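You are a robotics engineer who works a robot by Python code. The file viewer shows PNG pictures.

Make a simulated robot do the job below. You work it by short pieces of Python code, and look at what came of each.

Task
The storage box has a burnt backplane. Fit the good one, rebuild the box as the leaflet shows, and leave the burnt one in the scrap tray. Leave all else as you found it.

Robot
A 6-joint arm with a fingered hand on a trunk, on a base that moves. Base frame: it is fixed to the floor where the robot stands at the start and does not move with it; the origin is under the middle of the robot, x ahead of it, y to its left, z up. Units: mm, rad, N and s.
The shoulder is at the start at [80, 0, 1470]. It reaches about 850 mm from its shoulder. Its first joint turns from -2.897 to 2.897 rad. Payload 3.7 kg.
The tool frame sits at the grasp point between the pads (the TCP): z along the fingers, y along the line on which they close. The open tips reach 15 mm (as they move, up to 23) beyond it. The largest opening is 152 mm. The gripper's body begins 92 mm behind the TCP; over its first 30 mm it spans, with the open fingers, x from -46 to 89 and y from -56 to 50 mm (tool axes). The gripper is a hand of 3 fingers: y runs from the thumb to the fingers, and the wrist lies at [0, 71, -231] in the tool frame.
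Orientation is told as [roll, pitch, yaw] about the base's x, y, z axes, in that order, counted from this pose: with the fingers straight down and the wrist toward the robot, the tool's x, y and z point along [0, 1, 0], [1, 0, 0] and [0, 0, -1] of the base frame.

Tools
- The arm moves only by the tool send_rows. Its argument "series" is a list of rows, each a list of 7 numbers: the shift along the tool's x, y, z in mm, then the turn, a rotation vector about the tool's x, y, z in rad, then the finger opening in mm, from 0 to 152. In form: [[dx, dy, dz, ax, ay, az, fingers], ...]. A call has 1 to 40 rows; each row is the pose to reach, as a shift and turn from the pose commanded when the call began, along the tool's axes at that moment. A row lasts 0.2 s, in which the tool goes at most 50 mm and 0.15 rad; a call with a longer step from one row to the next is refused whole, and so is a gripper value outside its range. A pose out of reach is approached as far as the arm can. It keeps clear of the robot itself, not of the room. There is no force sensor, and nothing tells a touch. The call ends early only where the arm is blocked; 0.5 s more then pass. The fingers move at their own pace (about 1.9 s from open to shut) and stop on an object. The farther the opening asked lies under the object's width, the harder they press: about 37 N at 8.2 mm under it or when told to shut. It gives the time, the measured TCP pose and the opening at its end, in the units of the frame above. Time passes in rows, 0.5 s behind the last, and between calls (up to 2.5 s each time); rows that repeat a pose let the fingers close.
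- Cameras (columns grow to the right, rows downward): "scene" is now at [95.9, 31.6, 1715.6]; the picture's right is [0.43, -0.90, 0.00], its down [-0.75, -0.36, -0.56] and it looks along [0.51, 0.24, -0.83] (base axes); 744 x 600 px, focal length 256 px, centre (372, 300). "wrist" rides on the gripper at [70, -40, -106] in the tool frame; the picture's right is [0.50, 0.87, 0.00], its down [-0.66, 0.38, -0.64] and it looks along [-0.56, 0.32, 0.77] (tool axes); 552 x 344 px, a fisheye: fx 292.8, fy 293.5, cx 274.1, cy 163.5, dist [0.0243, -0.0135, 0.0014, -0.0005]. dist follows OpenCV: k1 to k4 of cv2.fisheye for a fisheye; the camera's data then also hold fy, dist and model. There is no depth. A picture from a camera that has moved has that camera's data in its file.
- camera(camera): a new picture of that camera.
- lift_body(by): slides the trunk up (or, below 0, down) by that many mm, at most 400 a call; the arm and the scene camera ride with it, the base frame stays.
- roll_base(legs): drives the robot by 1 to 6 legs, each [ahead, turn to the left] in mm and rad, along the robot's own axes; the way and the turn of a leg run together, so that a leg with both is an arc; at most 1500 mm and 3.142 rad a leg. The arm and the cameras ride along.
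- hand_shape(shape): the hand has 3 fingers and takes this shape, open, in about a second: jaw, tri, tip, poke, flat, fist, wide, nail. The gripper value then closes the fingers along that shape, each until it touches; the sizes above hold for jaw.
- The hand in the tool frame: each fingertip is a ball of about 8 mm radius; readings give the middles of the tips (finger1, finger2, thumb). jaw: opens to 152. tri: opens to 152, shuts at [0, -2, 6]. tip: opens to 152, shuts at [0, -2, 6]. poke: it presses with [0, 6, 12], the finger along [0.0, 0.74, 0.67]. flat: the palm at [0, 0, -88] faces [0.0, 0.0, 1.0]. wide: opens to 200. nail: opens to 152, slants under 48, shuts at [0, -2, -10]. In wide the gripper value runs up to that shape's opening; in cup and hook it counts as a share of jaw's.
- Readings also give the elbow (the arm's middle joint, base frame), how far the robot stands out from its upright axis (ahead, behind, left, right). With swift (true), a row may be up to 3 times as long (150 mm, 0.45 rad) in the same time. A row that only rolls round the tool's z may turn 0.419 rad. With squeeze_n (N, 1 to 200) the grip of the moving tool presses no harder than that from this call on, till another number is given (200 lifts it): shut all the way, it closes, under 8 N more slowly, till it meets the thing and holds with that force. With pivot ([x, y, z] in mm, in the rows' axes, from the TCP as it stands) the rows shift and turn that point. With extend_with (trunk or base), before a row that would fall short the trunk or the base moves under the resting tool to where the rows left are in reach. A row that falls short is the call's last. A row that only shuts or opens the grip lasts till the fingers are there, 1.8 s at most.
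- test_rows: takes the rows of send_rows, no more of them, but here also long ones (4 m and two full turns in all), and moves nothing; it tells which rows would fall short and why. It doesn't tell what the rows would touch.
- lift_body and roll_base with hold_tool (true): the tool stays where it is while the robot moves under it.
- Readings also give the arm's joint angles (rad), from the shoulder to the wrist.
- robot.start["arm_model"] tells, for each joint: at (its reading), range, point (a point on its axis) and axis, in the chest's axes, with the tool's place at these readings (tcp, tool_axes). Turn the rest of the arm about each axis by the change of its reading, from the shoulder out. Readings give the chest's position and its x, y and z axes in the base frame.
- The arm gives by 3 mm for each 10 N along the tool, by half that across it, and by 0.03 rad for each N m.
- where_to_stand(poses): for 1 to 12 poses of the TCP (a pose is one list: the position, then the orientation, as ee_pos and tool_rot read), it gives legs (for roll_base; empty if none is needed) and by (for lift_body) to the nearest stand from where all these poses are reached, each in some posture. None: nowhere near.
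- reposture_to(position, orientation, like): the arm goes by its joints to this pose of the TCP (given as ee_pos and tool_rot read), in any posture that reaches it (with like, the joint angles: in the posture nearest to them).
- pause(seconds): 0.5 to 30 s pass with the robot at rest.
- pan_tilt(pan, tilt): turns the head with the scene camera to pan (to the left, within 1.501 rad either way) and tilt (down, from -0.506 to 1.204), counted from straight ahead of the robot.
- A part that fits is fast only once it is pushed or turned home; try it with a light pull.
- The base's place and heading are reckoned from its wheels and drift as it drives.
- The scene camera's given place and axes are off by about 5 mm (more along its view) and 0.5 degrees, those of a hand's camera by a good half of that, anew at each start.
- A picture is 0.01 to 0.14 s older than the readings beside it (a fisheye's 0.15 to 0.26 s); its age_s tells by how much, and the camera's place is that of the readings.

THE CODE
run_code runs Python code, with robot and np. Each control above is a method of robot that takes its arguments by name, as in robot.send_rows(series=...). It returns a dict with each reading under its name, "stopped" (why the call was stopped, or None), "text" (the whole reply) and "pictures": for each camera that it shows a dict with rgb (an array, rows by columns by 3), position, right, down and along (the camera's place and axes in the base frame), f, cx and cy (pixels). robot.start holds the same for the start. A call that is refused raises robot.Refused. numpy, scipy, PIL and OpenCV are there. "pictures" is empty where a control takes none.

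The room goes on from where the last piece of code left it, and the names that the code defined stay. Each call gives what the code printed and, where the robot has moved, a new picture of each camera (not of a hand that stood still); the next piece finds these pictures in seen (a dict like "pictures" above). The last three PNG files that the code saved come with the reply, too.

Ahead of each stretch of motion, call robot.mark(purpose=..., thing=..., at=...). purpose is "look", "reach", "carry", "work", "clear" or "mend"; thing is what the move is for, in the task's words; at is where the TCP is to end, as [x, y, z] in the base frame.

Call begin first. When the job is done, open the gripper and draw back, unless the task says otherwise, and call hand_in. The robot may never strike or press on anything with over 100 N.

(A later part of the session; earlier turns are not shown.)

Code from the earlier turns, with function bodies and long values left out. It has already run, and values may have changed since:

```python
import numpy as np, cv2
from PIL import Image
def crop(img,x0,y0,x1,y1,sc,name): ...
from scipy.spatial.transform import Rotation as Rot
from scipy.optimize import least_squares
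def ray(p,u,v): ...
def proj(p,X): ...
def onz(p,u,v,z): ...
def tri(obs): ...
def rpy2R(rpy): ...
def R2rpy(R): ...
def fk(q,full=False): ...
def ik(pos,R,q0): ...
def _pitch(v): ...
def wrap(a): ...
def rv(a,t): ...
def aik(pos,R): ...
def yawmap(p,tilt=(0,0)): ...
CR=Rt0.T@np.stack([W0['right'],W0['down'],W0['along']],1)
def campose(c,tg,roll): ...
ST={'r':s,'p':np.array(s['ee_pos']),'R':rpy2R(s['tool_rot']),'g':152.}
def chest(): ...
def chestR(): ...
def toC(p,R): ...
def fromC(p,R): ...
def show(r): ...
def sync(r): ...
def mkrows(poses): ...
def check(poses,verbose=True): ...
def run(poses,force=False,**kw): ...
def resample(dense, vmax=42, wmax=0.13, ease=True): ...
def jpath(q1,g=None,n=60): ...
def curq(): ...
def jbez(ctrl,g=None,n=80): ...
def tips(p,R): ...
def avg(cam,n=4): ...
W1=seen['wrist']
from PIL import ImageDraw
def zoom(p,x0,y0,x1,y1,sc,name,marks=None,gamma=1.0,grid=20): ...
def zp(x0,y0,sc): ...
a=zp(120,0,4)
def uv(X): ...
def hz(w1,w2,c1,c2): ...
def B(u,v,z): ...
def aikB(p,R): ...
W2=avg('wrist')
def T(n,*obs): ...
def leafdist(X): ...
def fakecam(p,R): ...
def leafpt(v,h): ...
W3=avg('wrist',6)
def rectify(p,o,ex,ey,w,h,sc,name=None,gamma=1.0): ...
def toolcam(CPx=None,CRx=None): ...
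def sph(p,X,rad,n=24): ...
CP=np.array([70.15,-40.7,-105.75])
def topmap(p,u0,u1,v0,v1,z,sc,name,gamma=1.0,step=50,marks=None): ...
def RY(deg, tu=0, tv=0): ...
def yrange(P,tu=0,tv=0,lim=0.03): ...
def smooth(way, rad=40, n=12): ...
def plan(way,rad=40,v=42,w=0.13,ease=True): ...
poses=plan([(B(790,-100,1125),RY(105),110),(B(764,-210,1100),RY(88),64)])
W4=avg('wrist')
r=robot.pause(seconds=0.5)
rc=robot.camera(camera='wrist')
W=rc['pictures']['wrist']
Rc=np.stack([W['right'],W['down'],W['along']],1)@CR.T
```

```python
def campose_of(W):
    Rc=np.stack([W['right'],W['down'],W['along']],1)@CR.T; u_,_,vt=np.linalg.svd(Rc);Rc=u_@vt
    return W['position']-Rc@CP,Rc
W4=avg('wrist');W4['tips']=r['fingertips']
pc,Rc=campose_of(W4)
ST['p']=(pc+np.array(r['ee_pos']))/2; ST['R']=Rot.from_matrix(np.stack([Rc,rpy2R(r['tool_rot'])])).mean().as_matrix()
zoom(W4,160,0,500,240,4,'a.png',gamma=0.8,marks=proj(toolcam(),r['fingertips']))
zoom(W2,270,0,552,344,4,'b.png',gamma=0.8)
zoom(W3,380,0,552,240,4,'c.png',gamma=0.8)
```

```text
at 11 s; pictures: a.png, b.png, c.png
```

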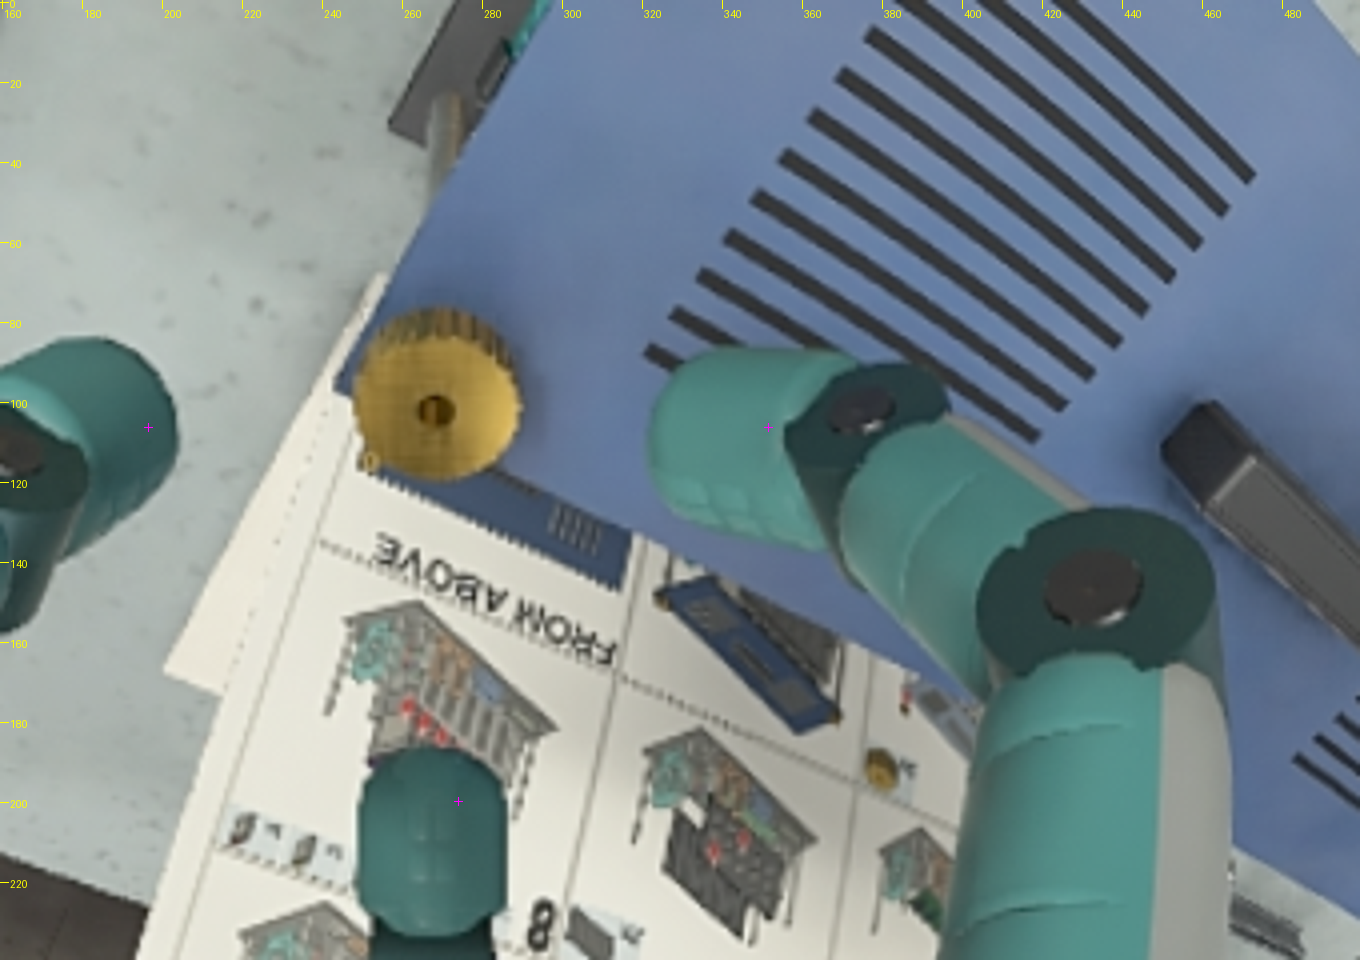

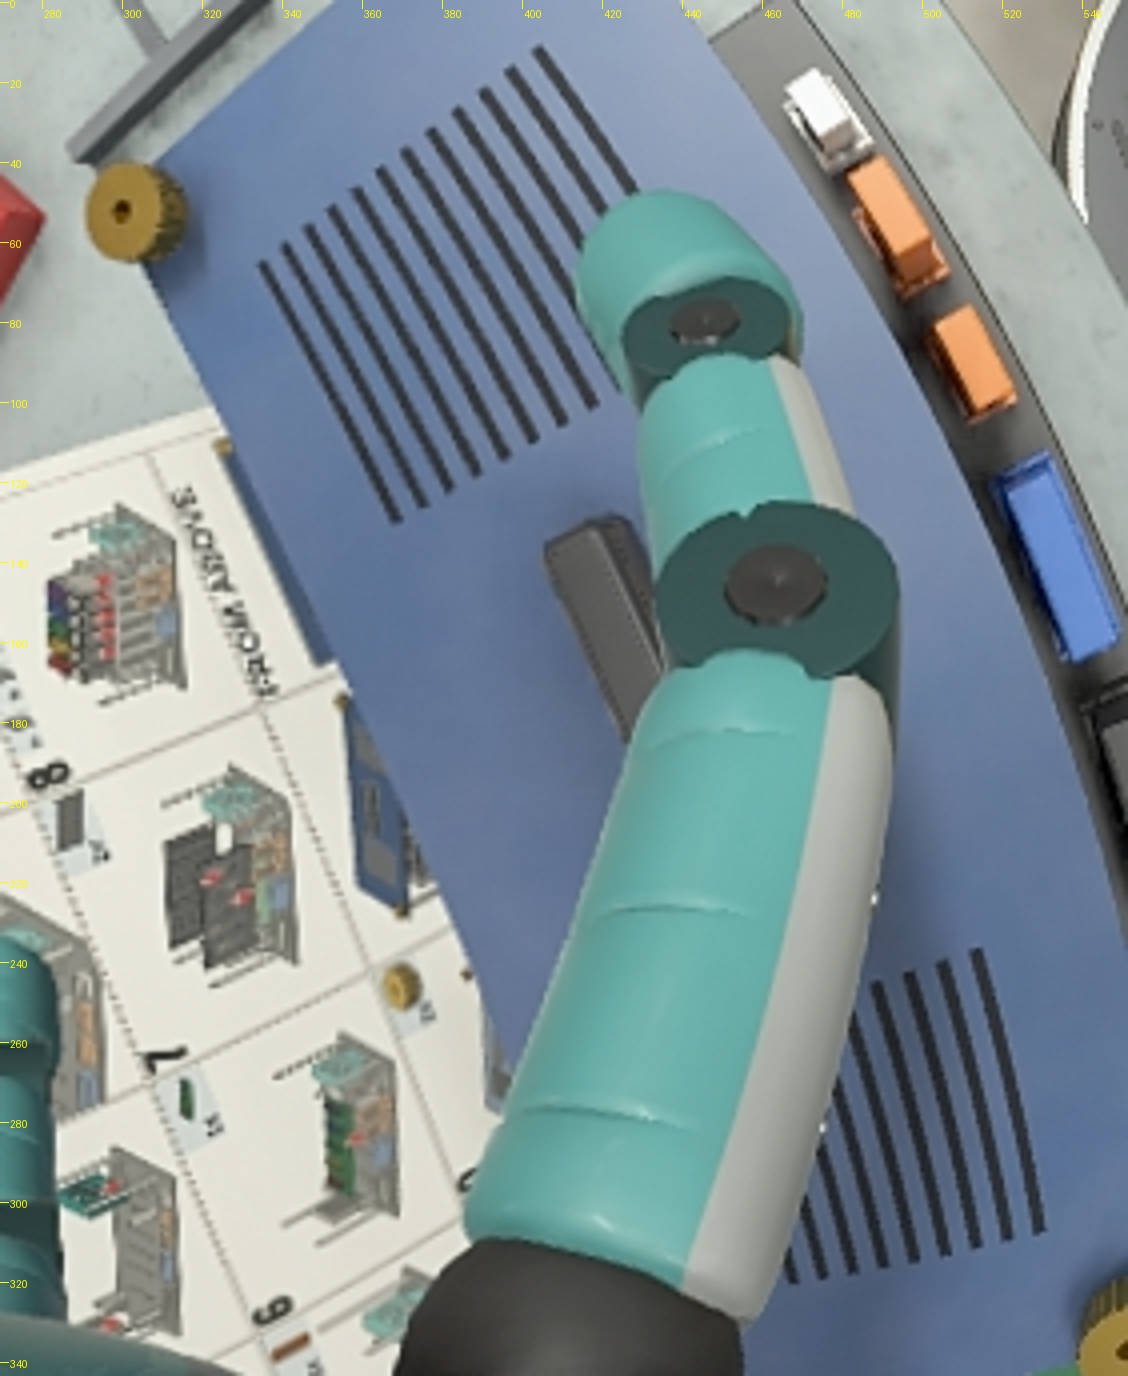

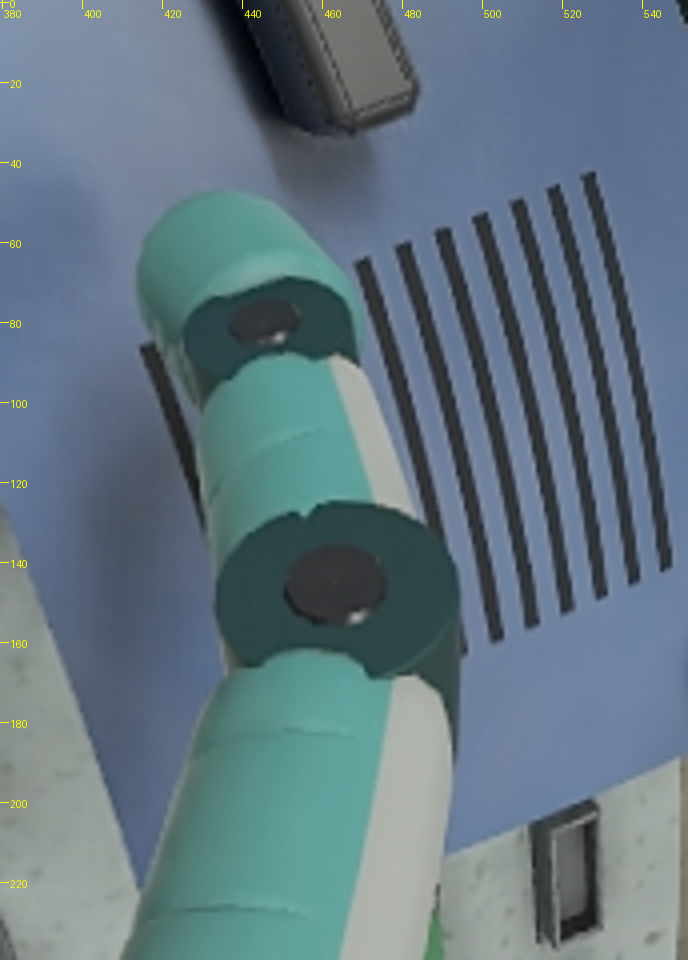

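```python
VIEWS={'W1':W1,'W2':W2,'W3':W3,'W4':W4}
SIG={'W1':(2.5,0.005),'W2':(1.0,0.003),'W3':(0.8,0.003),'W4':(0.4,0.0015)}
OBS=[]
def add(vn,f,dct):
    for k,xy in dct.items(): OBS.append((vn,k,*f(*xy)))
f4=zp(160,0,4);f2=zp(270,0,4);f3=zp(380,0,4)
add('W4',f4,{'nutBR':(436,410),**{f'vRR{i}':x for i,x in enumerate([(646,350),(672,313),(699,273),(727,234),(753,194),(782,154),(810,114),(839,73),(868,32)])},
  **{f'vRL{i+2}':x for i,x in enumerate([(1038,438),(1066,407),(1094,376),(1121,345),(1147,312),(1175,278),(1200,245),(1227,212),(1253,179)])},'vLR0':(1296,758)})
add('W2',f2,{'nutBR':(122,210),**{f'vRR{i}':x for i,x in enumerate([(262,262),(285,244),(308,226),(332,207),(356,188),(381,168),(406,149),(432,129),(458,108),(484,88),(511,67),(538,46)])},
  **{f'vRL{i}':x for i,x in enumerate([(398,521),(424,506),(450,491),(477,475),(506,459),(535,442),(564,425),(595,406)])},
  'vLR11':(977,950),'vLR10':(943,961),'vLR9':(909,972),'vLR8':(876,983),'vLL11':(1040,1231),'vLL10':(1007,1240),'vLL9':(976,1248),'vLL8':(945,1255),'vLL7':(914,1261),'nutFL':(1124,1352)})
add('W3',f3,{'vLR0':(148,345),**{f'vLR{i+5}':x for i,x in enumerate([(362,260),(403,243),(443,229),(481,214),(518,200),(554,186),(589,173)])},
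  **{f'vLL{11-i}':x for i,x in enumerate([(667,570),(634,583),(601,598),(568,611),(533,627),(498,641)])}})
add('W1',a,{'nutBR':(291,466),'nutFL':(895,1283),'vRR0':(370,508),'vRR11':(488,378),'vRL0':(438,673),'vRL11':(571,570),'vLR11':(752,978),'vLL11':(841,1186)})
CAL={'t':np.zeros(3),'r':np.zeros(3)}
def corr(W,t=None,r=None,dp=np.zeros(3),dr=np.zeros(3)):
    t=CAL['t'] if t is None else t; r=CAL['r'] if r is None else r
    p,R=campose_of(W); p=p+dp; R=Rot.from_rotvec(dr).as_matrix()@R
    Rc=R@CR@Rot.from_rotvec(r).as_matrix(); w=dict(W); w.update(position=p+R@(CP+CR@t),right=Rc[:,0],down=Rc[:,1],along=Rc[:,2]);return w
def tcam(t=None,r=None):
    t=CAL['t'] if t is None else t; r=CAL['r'] if r is None else r
    return toolcam(CP+CR@t,CR@Rot.from_rotvec(r).as_matrix())
nS=np.array([0.5,np.sqrt(3)/2,0])
# mirror pairs (thumb, finger1) and finger2's centre line, in pixels
def fingres(t,r):
    c_=tcam(t,r);out=[]
    for (ul,ur,vv,rad) in ((121.5,413.5,68,84),(204,321.5,106,39.7)):
        # inner edges of the two near tips: equal clearance from the tip middles
        Xl=np.array([0,-rad,6]);Xr=np.array([rad*.866,rad*.5,6])
        dl=np.linalg.norm(np.cross(Xl-c_['position'],ray(c_,ul,vv)));dr_=np.linalg.norm(np.cross(Xr-c_['position'],ray(c_,ur,vv)))
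        out.append((dl-dr_)/0.5)
    for (u,v,dist) in ((269,245,200),(268.3,315,165),(267.5,205,163),(267.5,238,150)):
        out.append(((c_['position']+ray(c_,u,v)*dist)@nS)/0.4)
    return out
def BA(extra=None):
    names=sorted({o[1] for o in OBS});vs=list(VIEWS)
    X0={}
    for n in names:
        ob=[(corr(VIEWS[o[0]]),o[2],o[3]) for o in OBS if o[1]==n]
        X0[n]=tri(ob)[0] if len(ob)>1 else onz(*ob[0],1043)
    def un(x):
        t,r=x[:3],x[3:6]/300;ps={v:(x[7+6*i:10+6*i],x[10+6*i:13+6*i]/300) for i,v in enumerate(vs)};k=7+6*len(vs)
        return t,r,x[6],ps,{n:x[k+3*i:k+3*i+3] for i,n in enumerate(names)}
    def f(x):
        t,r,zl,ps,X=un(x);res=list(t/3)+list(r/0.005)+fingres(t,r)
        for v in vs:
            c_=corr(VIEWS[v],t,r,*ps[v]);res+=list(ps[v][0]/SIG[v][0])+list(ps[v][1]/SIG[v][1])
            ob=[o for o in OBS if o[0]==v]
            if ob: res+=list(((proj(c_,[X[o[1]] for o in ob])-np.array([o[2:] for o in ob]))/0.4).ravel())
        res+=[(X[n][2]-zl)/0.1 for n in names if n[0]=='v']
        if extra: res+=extra(t,r,X)
        return np.array(res)
    x0=np.r_[CAL['t'],CAL['r']*300,1043,np.zeros(6*len(vs)),np.concatenate([X0[n] for n in names])]
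    so=least_squares(f,x0,loss='soft_l1',f_scale=2);t,r,zl,ps,X=un(so.x);cov=np.linalg.inv(so.jac.T@so.jac)
    print('t',t,'+-',np.sqrt(np.diag(cov))[:3],'r',r,'zlid',round(zl,1),'+-',np.sqrt(cov[6,6]).round(1),'rms',np.sqrt(np.mean(so.fun**2)).round(2),'fing',np.round(fingres(t,r),1))
    for v in vs: print(v,ps[v][0].round(1),ps[v][1].round(4))
    return t,r,X,ps
t_,r_,XP,ps=BA()
for n in ('nutBR','nutFL','vRR0','vRR11','vLL11','vLR0'): print(n,uv(XP[n]))
```

```text
t [ 5.342 -0.297 -0.119] +- [0.758 1.577 2.215] r [-0.011 -0.009  0.005] zlid 1041.4 +- 1.6 rms 2.73 fing [ 1.4 -4.4 -0.6  1.1 -0.1  0.9]
W1 [-2.1 -2.  -0.7] [-0.004  0.006  0.004]
W2 [-3.7  0.   0.9] [-0.001  0.     0.006]
W3 [ 0.1 -0.9  0.4] [-0.002  0.001  0.004]
W4 [ 0.3  0.2 -0.2] [ 0.    -0.    -0.008]
nutBR [ 762.8 -207.1 1055.4]
nutFL [ 642.7  116.7 1055.6]
vRR0 [ 744.5 -179.2 1041.4]
vRR11 [ 660.9 -179.2 1041.4]
vLL11 [ 660.6   89.8 1041.4]
vLR0 [ 744.    19.9 1041.4]
at 11 s; pictures: none, as the robot has not moved
```

```python
for o in OBS:
    e=proj(corr(VIEWS[o[0]],t_,r_,*ps[o[0]]),XP[o[1]])[0]-o[2:]
    if np.abs(e).max()>0.7: print(o[0],o[1],e.round(1))
for o in OBS:
    if o[0] in('W4','W2') and o[1][:2]=='vR': print(o[0],o[1],uv(onz(corr(VIEWS[o[0]],np.array([4.5,0,0]),np.zeros(3)),o[2],o[3],1043)))
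```

```text
W4 vRL2 [-0.4  1.3]
W4 vRL3 [-0.4  1.1]
W4 vRL4 [-0.5  1. ]
W4 vRL5 [-0.6  0.7]
W4 vRL6 [-0.6  0.9]
W4 vLR0 [ 1.8 -5. ]
W2 vRR0 [-0.8  0.3]
W2 vRR1 [-0.9  0.2]
W2 vRR8 [-0.2  0.9]
W2 vRL2 [ 5.1 -0.7]
W2 vRL3 [ 5.7 -0.6]
W2 vRL4 [ 5.8 -0.6]
W2 vRL5 [ 5.9 -0.4]
W2 vRL6 [ 6.  -0.5]
W2 vRL7 [ 6.1 -0.4]
W3 vLR0 [-1.   0.2]
W1 vRR0 [-0.2 -1. ]
W4 vRR0 [ 741.4 -180.8 1043. ]
W4 vRR1 [ 734.1 -180.7 1043. ]
W4 vRR2 [ 726.4 -180.8 1043. ]
W4 vRR3 [ 718.9 -180.6 1043. ]
W4 vRR4 [ 711.5 -180.8 1043. ]
W4 vRR5 [ 704.  -180.7 1043. ]
W4 vRR6 [ 696.7 -180.6 1043. ]
W4 vRR7 [ 689.2 -180.5 1043. ]
W4 vRR8 [ 681.8 -180.5 1043. ]
W4 vRL2 [ 719.1 -111.5 1043. ]
W4 vRL3 [ 711.6 -111.2 1043. ]
W4 vRL4 [ 704.1 -110.9 1043. ]
W4 vRL5 [ 696.8 -110.7 1043. ]
W4 vRL6 [ 689.4 -110.8 1043. ]
W4 vRL7 [ 681.7 -110.7 1043. ]
W4 vRL8 [ 674.4 -111.  1043. ]
W4 vRL9 [ 666.8 -110.8 1043. ]
W4 vRL10 [ 659.4 -110.7 1043. ]
W2 vRR0 [ 742.5 -180.3 1043. ]
W2 vRR1 [ 735.1 -180.2 1043. ]
W2 vRR2 [ 727.8 -180.1 1043. ]
W2 vRR3 [ 720.4 -180.1 1043. ]
W2 vRR4 [ 713.1 -180.1 1043. ]
W2 vRR5 [ 705.5 -180.2 1043. ]
W2 vRR6 [ 698.3 -180.1 1043. ]
W2 vRR7 [ 690.8 -180.  1043. ]
W2 vRR8 [ 683.3 -180.2 1043. ]
W2 vRR9 [ 676.1 -180.2 1043. ]
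W2 vRR10 [ 668.6 -180.2 1043. ]
W2 vRR11 [ 661.2 -180.3 1043. ]
W2 vRL0 [ 742.9 -112.4 1043. ]
W2 vRL1 [ 735.7 -112.3 1043. ]
W2 vRL2 [ 728.5 -112.3 1043. ]
W2 vRL3 [ 721.3 -112.3 1043. ]
W2 vRL4 [ 713.8 -112.  1043. ]
W2 vRL5 [ 706.3 -112.  1043. ]
W2 vRL6 [ 699.  -111.9 1043. ]
W2 vRL7 [ 691.2 -112.  1043. ]
at 11 s; pictures: none, as the robot has not moved
```

```python
OBS[:]=[(o[0],'vRL%d'%(int(o[1][3:])+1),*o[2:]) if o[0]=='W4' and o[1][:3]=='vRL' else o for o in OBS]
print([uv(onz(corr(VIEWS[o[0]],np.array([4.5,0,0]),np.zeros(3)),o[2],o[3],1043)) for o in OBS if o[1]=='vLR0'])
t_,r_,XP,ps=BA()
for n in ('nutBR','nutFL','vRR0','vRR11','vLL11','vLR0'): print(n,uv(XP[n]))
for o in OBS:
    e=proj(corr(VIEWS[o[0]],t_,r_,*ps[o[0]]),XP[o[1]])[0]-o[2:]
    if np.abs(e).max()>0.7: print(o[0],o[1],e.round(1))
```

```text
[array([ 742.5,   20.2, 1043. ]), array([ 742.4,   19.2, 1043. ])]
t [ 4.429 -1.934 -0.952] +- [0.523 1.558 2.161] r [ 0.002 -0.005  0.002] zlid 1043.0 +- 1.5 rms 0.61 fing [ 1.1 -5.4 -0.1  1.2 -0.3  0.7]
W1 [-0.3  0.5  0.3] [ 0.     0.003 -0.002]
W2 [-2.7  0.3  1.1] [-0.     0.002  0.   ]
W3 [-0.3 -0.9 -0.2] [-0.002 -0.    -0.   ]
W4 [ 0.4  0.1 -0.1] [-0.    -0.001 -0.   ]
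nutBR [ 757.7 -210.1 1058. ]
nutFL [ 643.1  112.7 1056.6]
vRR0 [ 740.  -182.7 1042.9]
vRR11 [ 657.8 -182.3 1043. ]
vLL11 [ 660.2   85.1 1043. ]
vLR0 [ 741.6   15.9 1043. ]
W1 vRR0 [ 0.  -1.3]
at 11 s; pictures: none, as the robot has not moved
```

```python
CAL['t'],CAL['r']=t_,r_
def hold(n=1): return lambda poses: poses+[poses[-1]]*n
def rest():
    r=robot.pause(seconds=0.5);ST['r']=r;return r
def snap(n=3):
    W=avg('wrist',n);W['tips']=ST['r']['fingertips'];W['cmd']=(ST['p'].copy(),ST['R'].copy());W['read']=ST['r'];return W
def state():
    r=ST['r'];p=np.array(r['ee_pos']);print('tcp',uv(p),'cmd',uv(ST['p']),'rot err',Rot.from_matrix(rpy2R(r['tool_rot'])@ST['R'].T).as_rotvec().round(3),'gap',r['finger_gap'],r['fingertips'])
nBR=XP['nutBR'].copy()
poses=plan([(np.r_[nBR[:2],1078],RY(78),44),(np.r_[nBR[:2],1060],RY(72),42)],rad=10,v=14)
run(poses);rest();state();W5=snap()
zoom(W5,170,60,370,230,6,'a.png',gamma=0.8,marks=np.vstack([proj(corr(W5),nBR),proj(tcam(),ST['r']['fingertips'])]))
```

```text
rows 6 margin 0.045 max dq 0.08 bad [] q end [-0.07  0.68  0.    1.28 -0.76 -1.96 -1.71]
{'stopped': None, 't': 13.0, 'ee_pos': [786.8, -40.0, 1057.0], 'tool_rot': [0.0, 0.006, 1.481], 'finger_gap': 41.4, 'joint angles': [-0.07, 0.677, 0.0, 1.264, -0.759, -1.95, -1.703], 'robot x, y, heading': [216.9, -1.5, -0.003], 'chest position': [216.2, -1.9, 1470.0]}
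meas-cmd [ 1.5 -0.3 -3. ] [-0.006  0.001  0.004]
tcp [ 759.  -210.8 1056.8] cmd [ 757.7 -210.1 1060. ] rot err [-0.007  0.001  0.005] gap 42.5 [[25.2, 14.9, 5.3], [-26.7, 15.1, 5.9], [-0.4, -28.9, 6.0]]
at 13 s; pictures: scene, wrist, a.png
```

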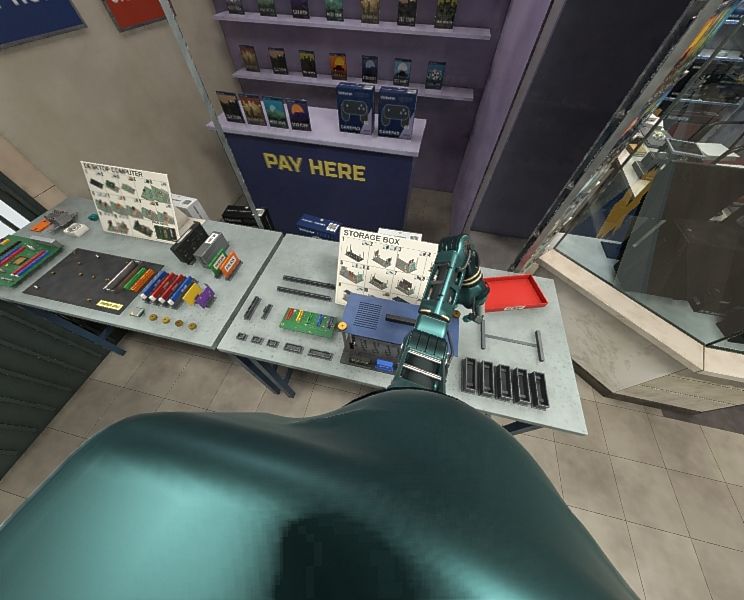

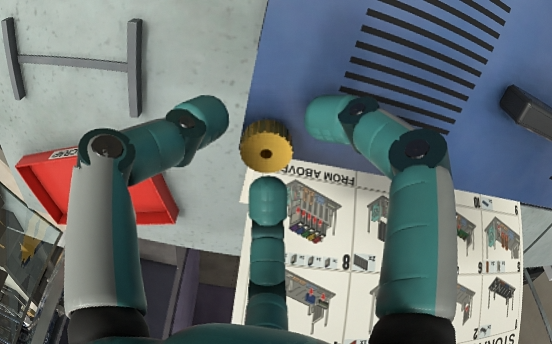

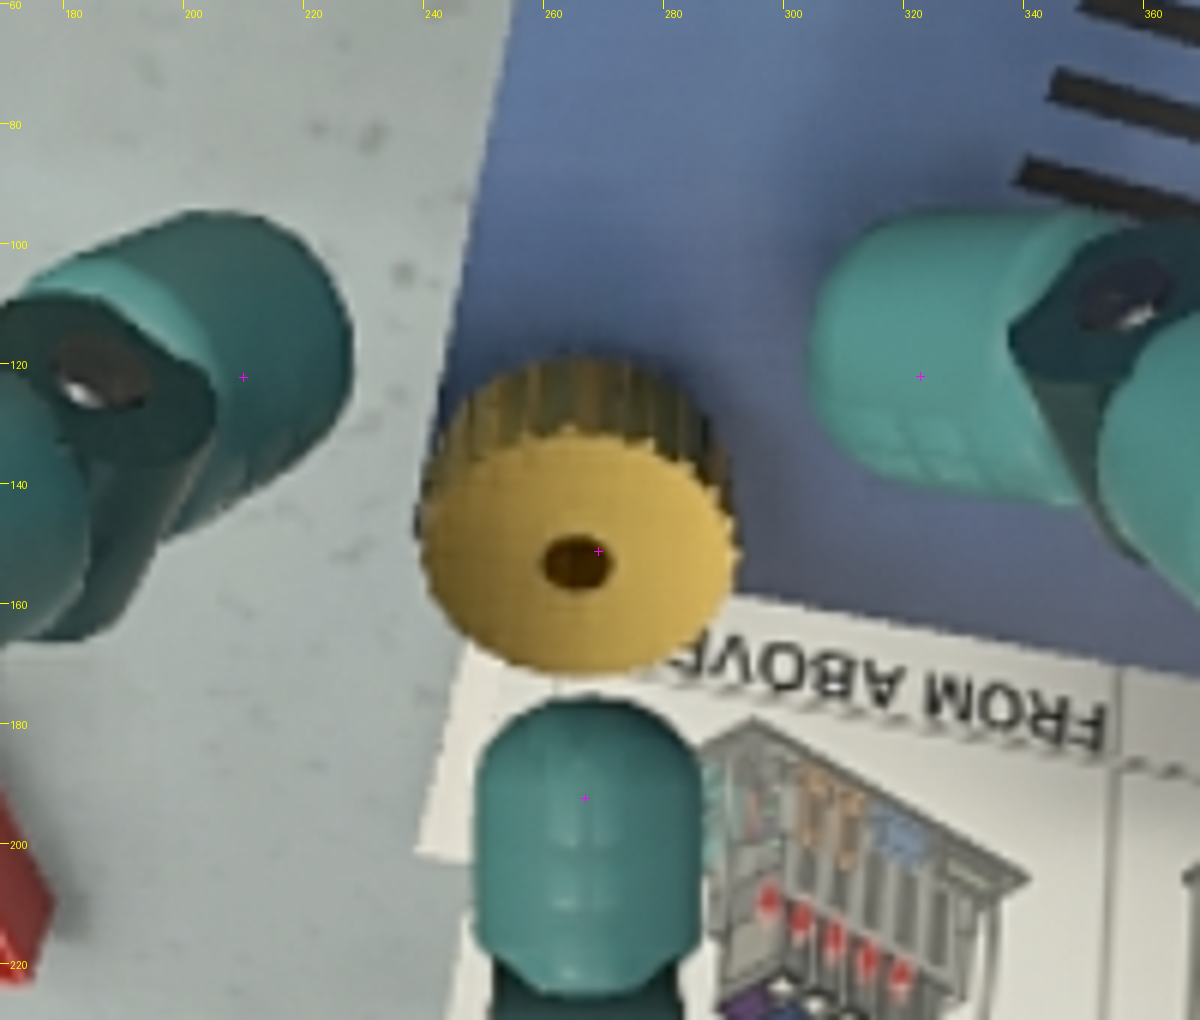

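```python
poses=[(ST['p']+np.array([0,0,1.0]),ST['R'],0.)]*3
run(poses,squeeze_n=15);rest();state();W6=snap()
zoom(W6,170,60,370,230,6,'a.png',gamma=0.8,marks=np.vstack([proj(corr(W6),nBR),proj(tcam(),ST['r']['fingertips'])]))
```

```text
rows 3 margin 0.043 max dq 0.02 bad [] q end [-0.07  0.68  0.    1.28 -0.76 -1.96 -1.71]
{'stopped': None, 't': 15.2, 'ee_pos': [787.8, -40.3, 1058.1], 'tool_rot': [0.0, 0.007, 1.482], 'finger_gap': 20.6, 'joint angles': [-0.072, 0.679, 0.0, 1.262, -0.761, -1.95, -1.705], 'robot x, y, heading': [216.9, -1.5, -0.003], 'chest position': [216.4, -2.1, 1469.9]}
meas-cmd [ 2.5 -0.6 -2.9] [-0.007  0.001  0.005]
tcp [ 760.  -211.2 1058.1] cmd [ 757.7 -210.1 1061. ] rot err [-0.007 -0.001  0.005] gap 20.5 [[16.1, 8.5, 5.8], [-15.0, 10.0, 5.9], [-0.3, -18.0, 6.1]]
at 16 s; pictures: scene, wrist, a.png
```

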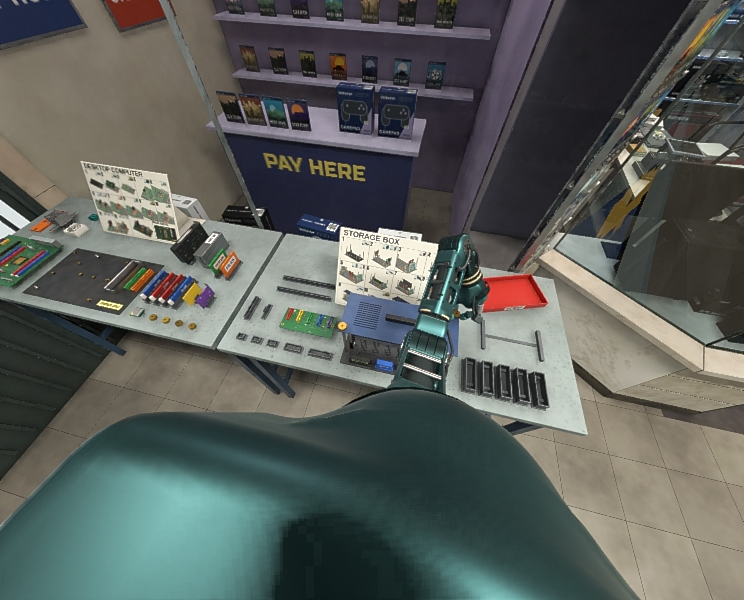

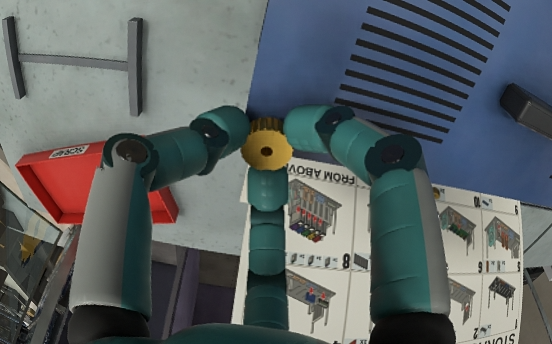

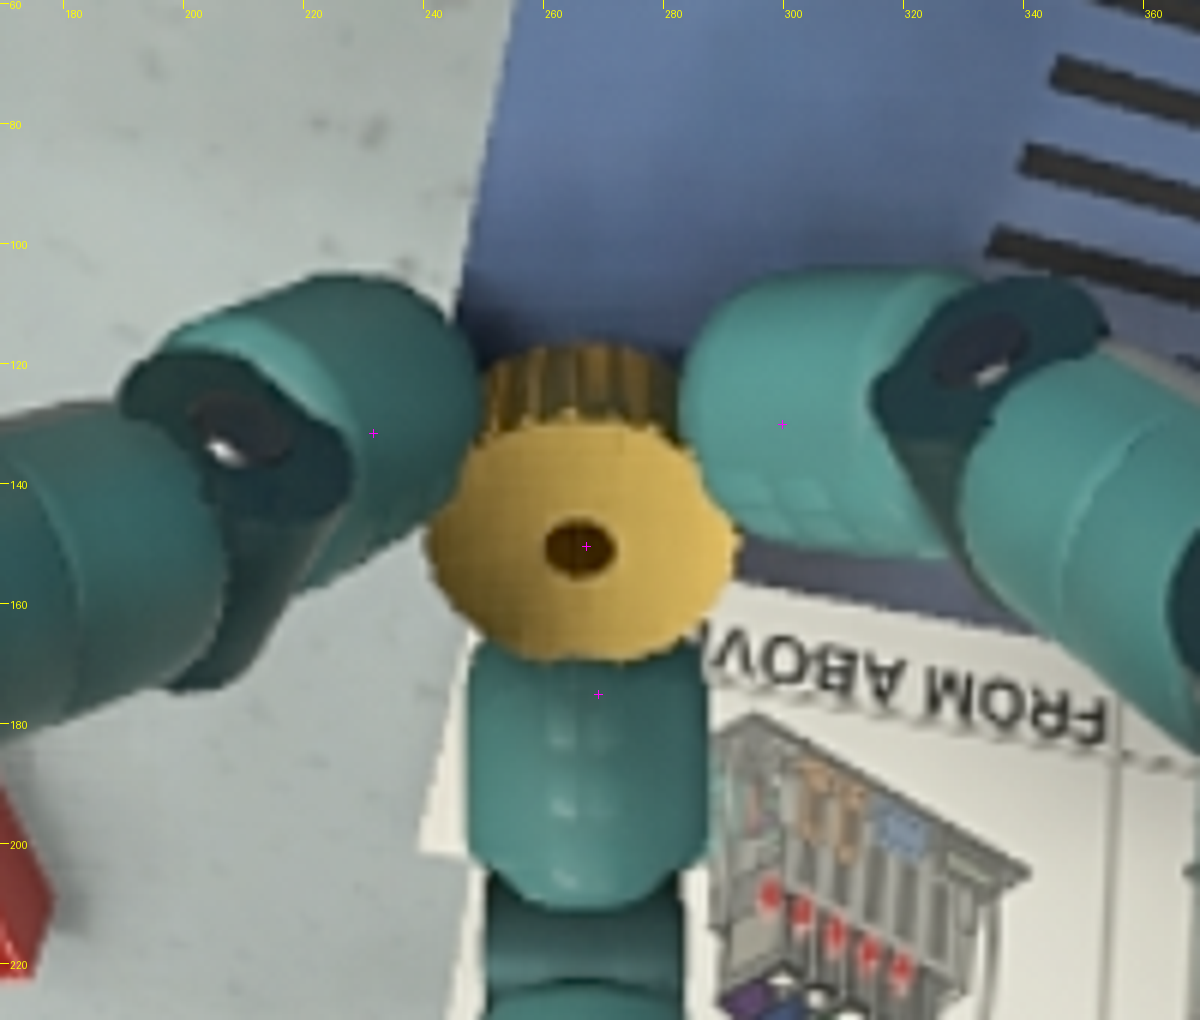

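```python
robot.mark(purpose='work',thing='rear right lid nut',at=[float(x) for x in nBR+[0,0,3]])
p1=ST['p']+B(1.0,-0.4,3.0)
run(plan([(p1,RY(148),0.)],w=0.2),squeeze_n=15);rest();state();W7=snap()
zoom(W7,170,60,370,230,6,'a.png',gamma=0.8,marks=np.vstack([proj(corr(W7),nBR),proj(tcam(),ST['r']['fingertips'])]))
```

```text
rows 9 margin 0.073 max dq 0.17 bad [] q end [ 0.03  0.47  0.    1.68 -0.2  -1.48 -2.89]
{'stopped': None, 't': 18.0, 'ee_pos': [787.5, -40.3, 1058.4], 'tool_rot': [0.004, 0.004, 2.809], 'finger_gap': 19.6, 'joint angles': [0.033, 0.463, 0.0, 1.67, -0.194, -1.456, -2.892], 'robot x, y, heading': [216.9, -1.5, -0.003], 'chest position': [216.5, -1.5, 1469.9]}
meas-cmd [ 1.2 -0.4 -5.6] [-0.005 -0.002  0.006]
tcp [ 759.7 -211.3 1058.3] cmd [ 758.7 -210.5 1064. ] rot err [-0.005 -0.002  0.006] gap 19.8 [[16.1, 8.5, 5.8], [-15.0, 10.0, 5.9], [-0.4, -16.5, 6.0]]
at 18 s; pictures: scene, wrist, a.png
```

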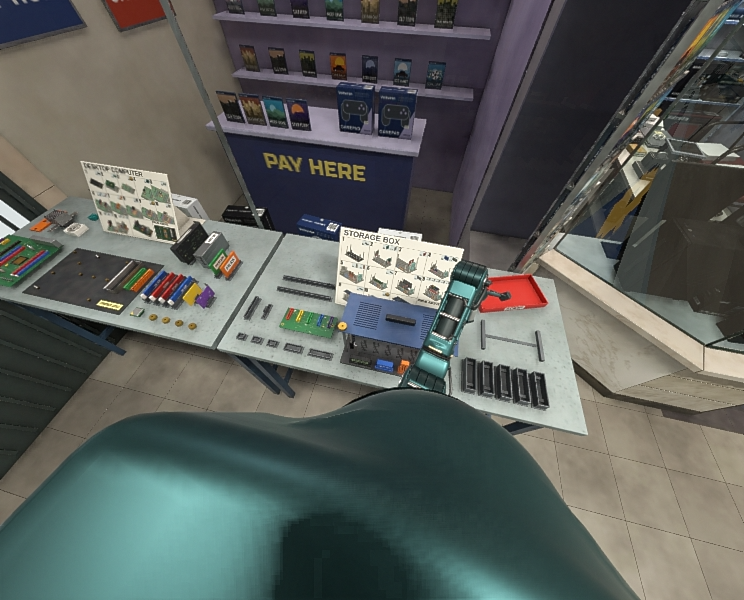

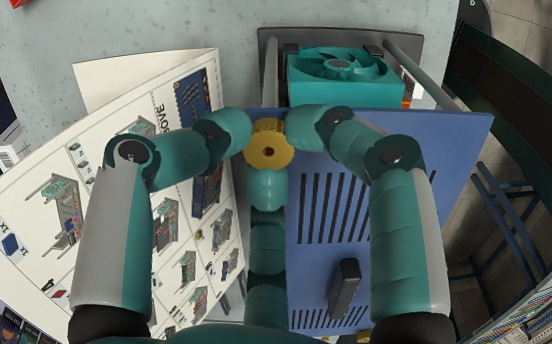

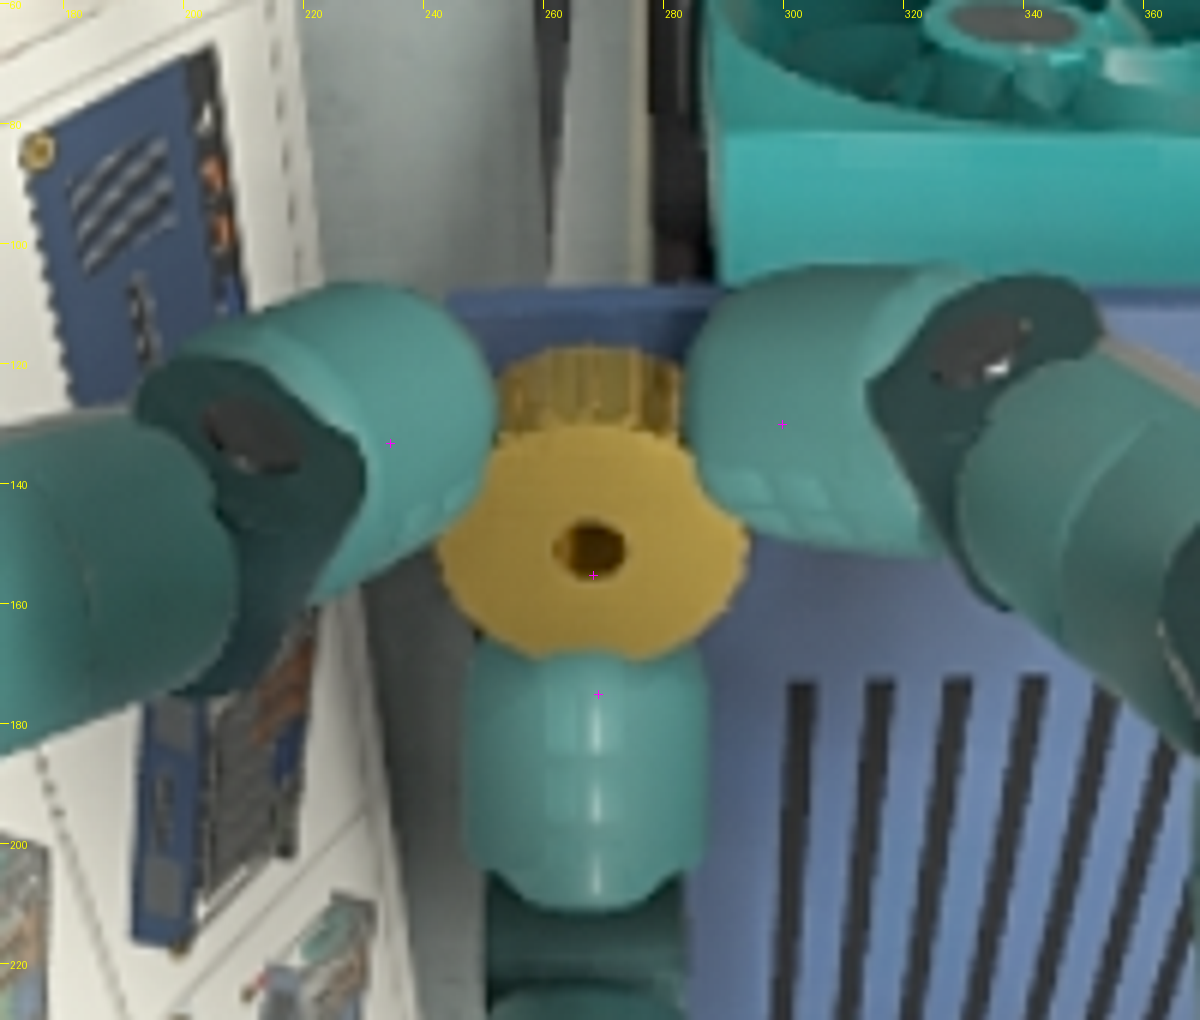

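```python
W7b=avg('wrist',12)
ims=[]
for W in (W5,W6,W7b):
    zoom(W,232,108,302,178,7,'t.png',gamma=0.7,grid=10);ims.append(np.array(Image.open('t.png')))
Image.fromarray(np.hstack(ims)).save('a.png')
# unrolled side of the nut, by angle in the tool frame
def unroll(W,cpx):
    c_=tcam();d_=ray(c_,*cpx);C=c_['position']+d_*(0.3-c_['position'][2])/d_[2]
    an=np.radians(np.linspace(-100,40,560));zs=np.linspace(-3,14,68)
    A_,Z=np.meshgrid(an,zs);X=np.stack([C[0]+11.6*np.cos(A_),C[1]+11.6*np.sin(A_),C[2]+Z],-1).reshape(-1,3)
    m=proj(c_,X).astype(np.float32).reshape(*A_.shape,2);im=cv2.remap(W['rgb'],m[...,0],m[...,1],cv2.INTER_CUBIC).astype(float)
    print(C);return np.clip(im*1.6,0,255).astype(np.uint8)
Image.fromarray(np.vstack([unroll(W5,(265.7,153.3)),unroll(W6,(266.1,150.9)),unroll(W7b,(267.9,151.1))])).resize((1400,510)).save('b.png')
import os;os.remove('t.png')
```

```text
[ 0.514 -0.478  0.3  ]
[ 1.817 -0.986  0.3  ]
[ 2.124 -0.22   0.3  ]
at 18 s; pictures: a.png, b.png
```

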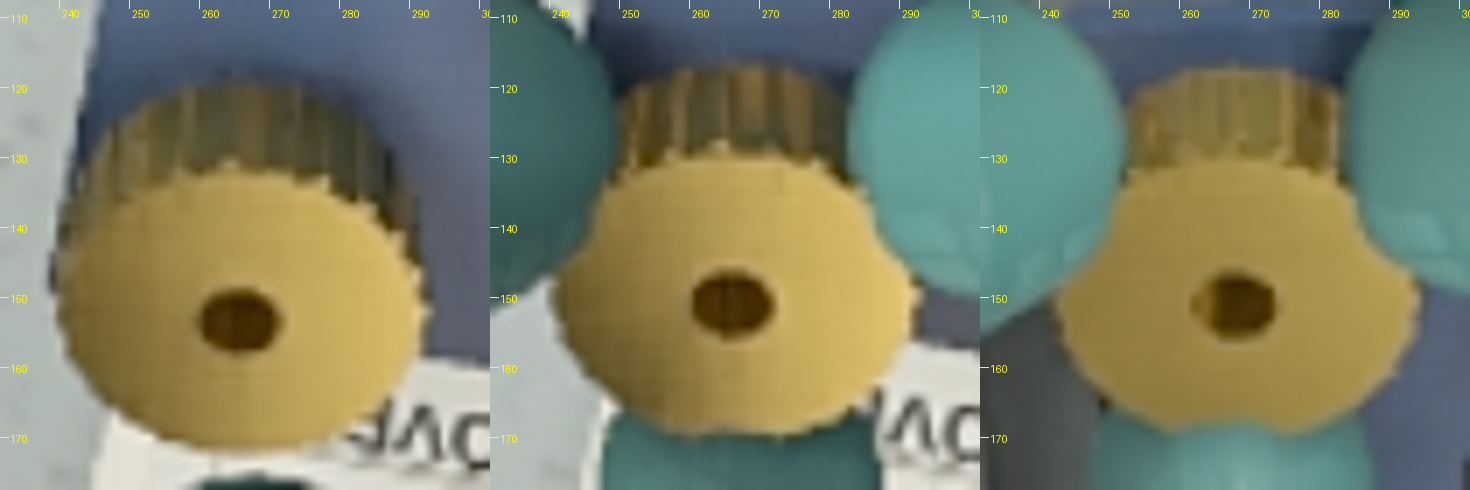

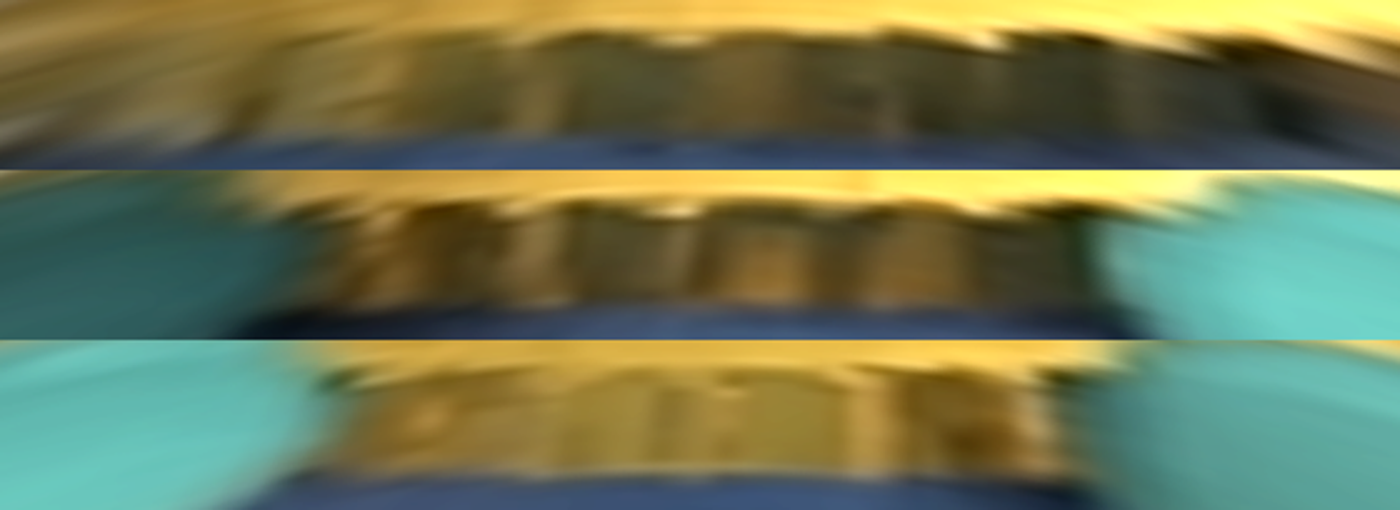

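```python
def rimprof(W,cpx,zt=0.3,r0=11.2,r1=12.2):
    c_=tcam();d_=ray(c_,*cpx);C=c_['position']+d_*(zt-c_['position'][2])/d_[2]
    an=np.radians(np.arange(-180,180,0.25));rs=np.linspace(9,14,60)
    A_,Rr=np.meshgrid(an,rs);X=np.stack([C[0]+Rr*np.cos(A_),C[1]+Rr*np.sin(A_),C[2]+0*A_],-1).reshape(-1,3)
    m=proj(c_,X).astype(np.float32).reshape(*A_.shape,2);return cv2.remap(W['rgb'],m[...,0],m[...,1],cv2.INTER_CUBIC)
im=np.vstack([rimprof(W5,(265.7,153.3)),rimprof(W6,(266.1,150.9)),rimprof(W7b,(267.9,151.1))])
im=Image.fromarray((255*(im/255.)**.7).astype(np.uint8)).resize((1440,540));dr=ImageDraw.Draw(im)
for x in range(0,1440,60): dr.line([x,0,x,10],fill=(255,0,0));dr.text((x+2,10),str(x//4-180),fill=(255,0,0))
im.save('a.png')
```

```text
at 18 s; pictures: a.png
```

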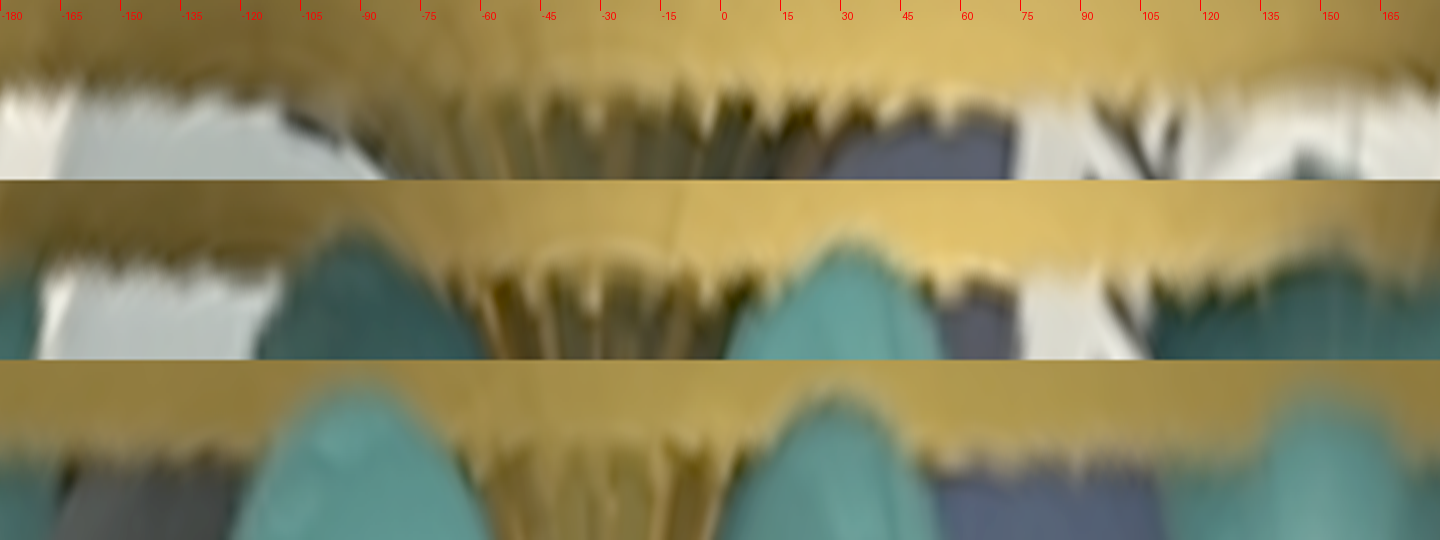

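```python
def roll(P0_,P1_,y0,y1,g,w=0.3):
    n=int(np.ceil(abs(np.radians(y1-y0))/w))+1
    ww=np.ones(n);ww[0]=ww[-1]=0.5;f=np.cumsum(ww)/ww.sum()
    return [(P0_+(P1_-P0_)*x,RY(y0+(y1-y0)*x),g) for x in f]
Pn=ST['p'].copy();Pl=Pn-[0,0,2.5]
poses=[(Pl,RY(148),34.)]+roll(Pl,Pl,148,66,34.)+[(Pl,RY(66),10.)]*2+roll(Pl,Pn,66,148.5,10.,0.14)
run(poses,squeeze_n=15);rest();state();W8=snap(8)
zoom(W8,232,108,302,178,7,'b.png',gamma=0.7,grid=10)
```

```text
rows 21 margin -0.004 max dq 0.27 bad [6, 7, 8] q end [ 0.03  0.47  0.    1.68 -0.19 -1.47 -2.9 ]
Traceback (most recent call last):
  File "code35", line 8, in <module>
    run(poses,squeeze_n=15);rest();state();W8=snap(8)
    ~~~^^^^^^^^^^^^^^^^^^^^
  File "code6", line 30, in run
    if not check(poses) and not force: raise Exception('path not feasible')
                                       ^^^^^^^^^^^^^^^^^^^^^^^^^^^^^^^^^^^^
Exception: path not feasible
at 18 s; pictures: none, as the robot has not moved
```

```python
poses=[(Pl,RY(148),34.)]+roll(Pl,Pl,148,69,34.)+[(Pl,RY(69),10.)]*2+roll(Pl,Pn,69,151.5,10.,0.14)
run(poses,squeeze_n=15);rest();state();W8=snap(8)
zoom(W8,232,108,302,178,7,'b.png',gamma=0.7,grid=10)
```

```text
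rows 21 margin 0.02 max dq 0.26 bad [] q end [ 0.04  0.46  0.    1.69 -0.15 -1.47 -2.95]
{'stopped': None, 't': 24.0, 'ee_pos': [787.5, -41.0, 1058.8], 'tool_rot': [0.007, 0.0, 2.866], 'finger_gap': 23.3, 'joint angles': [0.04, 0.461, 0.0, 1.672, -0.154, -1.449, -2.948], 'robot x, y, heading': [216.8, -1.5, -0.003], 'chest position': [216.4, -1.3, 1469.9]}
meas-cmd [ 1.2 -1.1 -5.2] [-0.007  0.002  0.002]
tcp [ 759.7 -211.9 1058.9] cmd [ 758.7 -210.5 1064. ] rot err [-0.008  0.005  0.001] gap 23.3 [[16.1, 8.5, 5.8], [-15.5, 8.6, 4.7], [-0.4, -17.1, 5.4]]
at 24 s; pictures: scene, wrist, b.png
```

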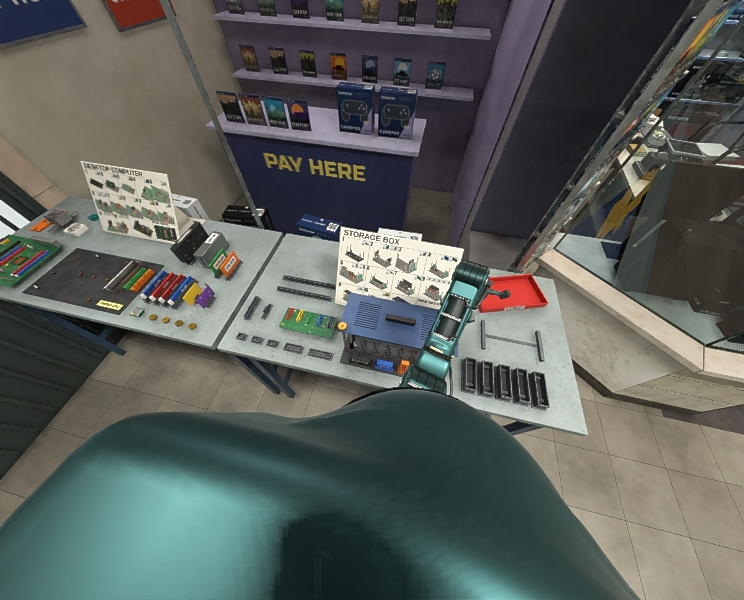

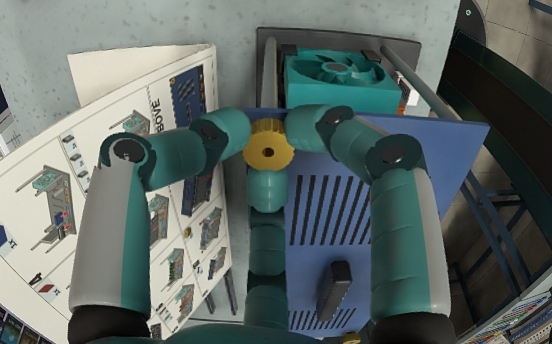

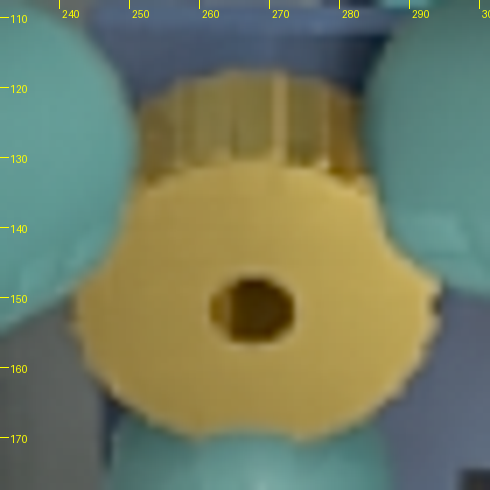

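```python
def ribs(lst):
    im=np.vstack([rimprof(W,c_) for W,c_ in lst])
    im=Image.fromarray((255*(im/255.)**.7).astype(np.uint8)).resize((1440,180*len(lst)));dr=ImageDraw.Draw(im)
    for x in range(0,1440,60): dr.line([x,0,x,10],fill=(255,0,0));dr.text((x+2,10),str(x//4-180),fill=(255,0,0))
    im.save('a.png')
ribs([(W6,(266.1,150.9)),(W7b,(267.9,151.1)),(W8,(267.5,151.9))])
ims=[]
for W in (W7b,W8):
    zoom(W,232,98,302,178,9,'b.png',gamma=0.7,grid=10);ims.append(np.array(Image.open('b.png')))
Image.fromarray(np.hstack(ims)).save('b.png')
```

```text
at 24 s; pictures: a.png, b.png
```

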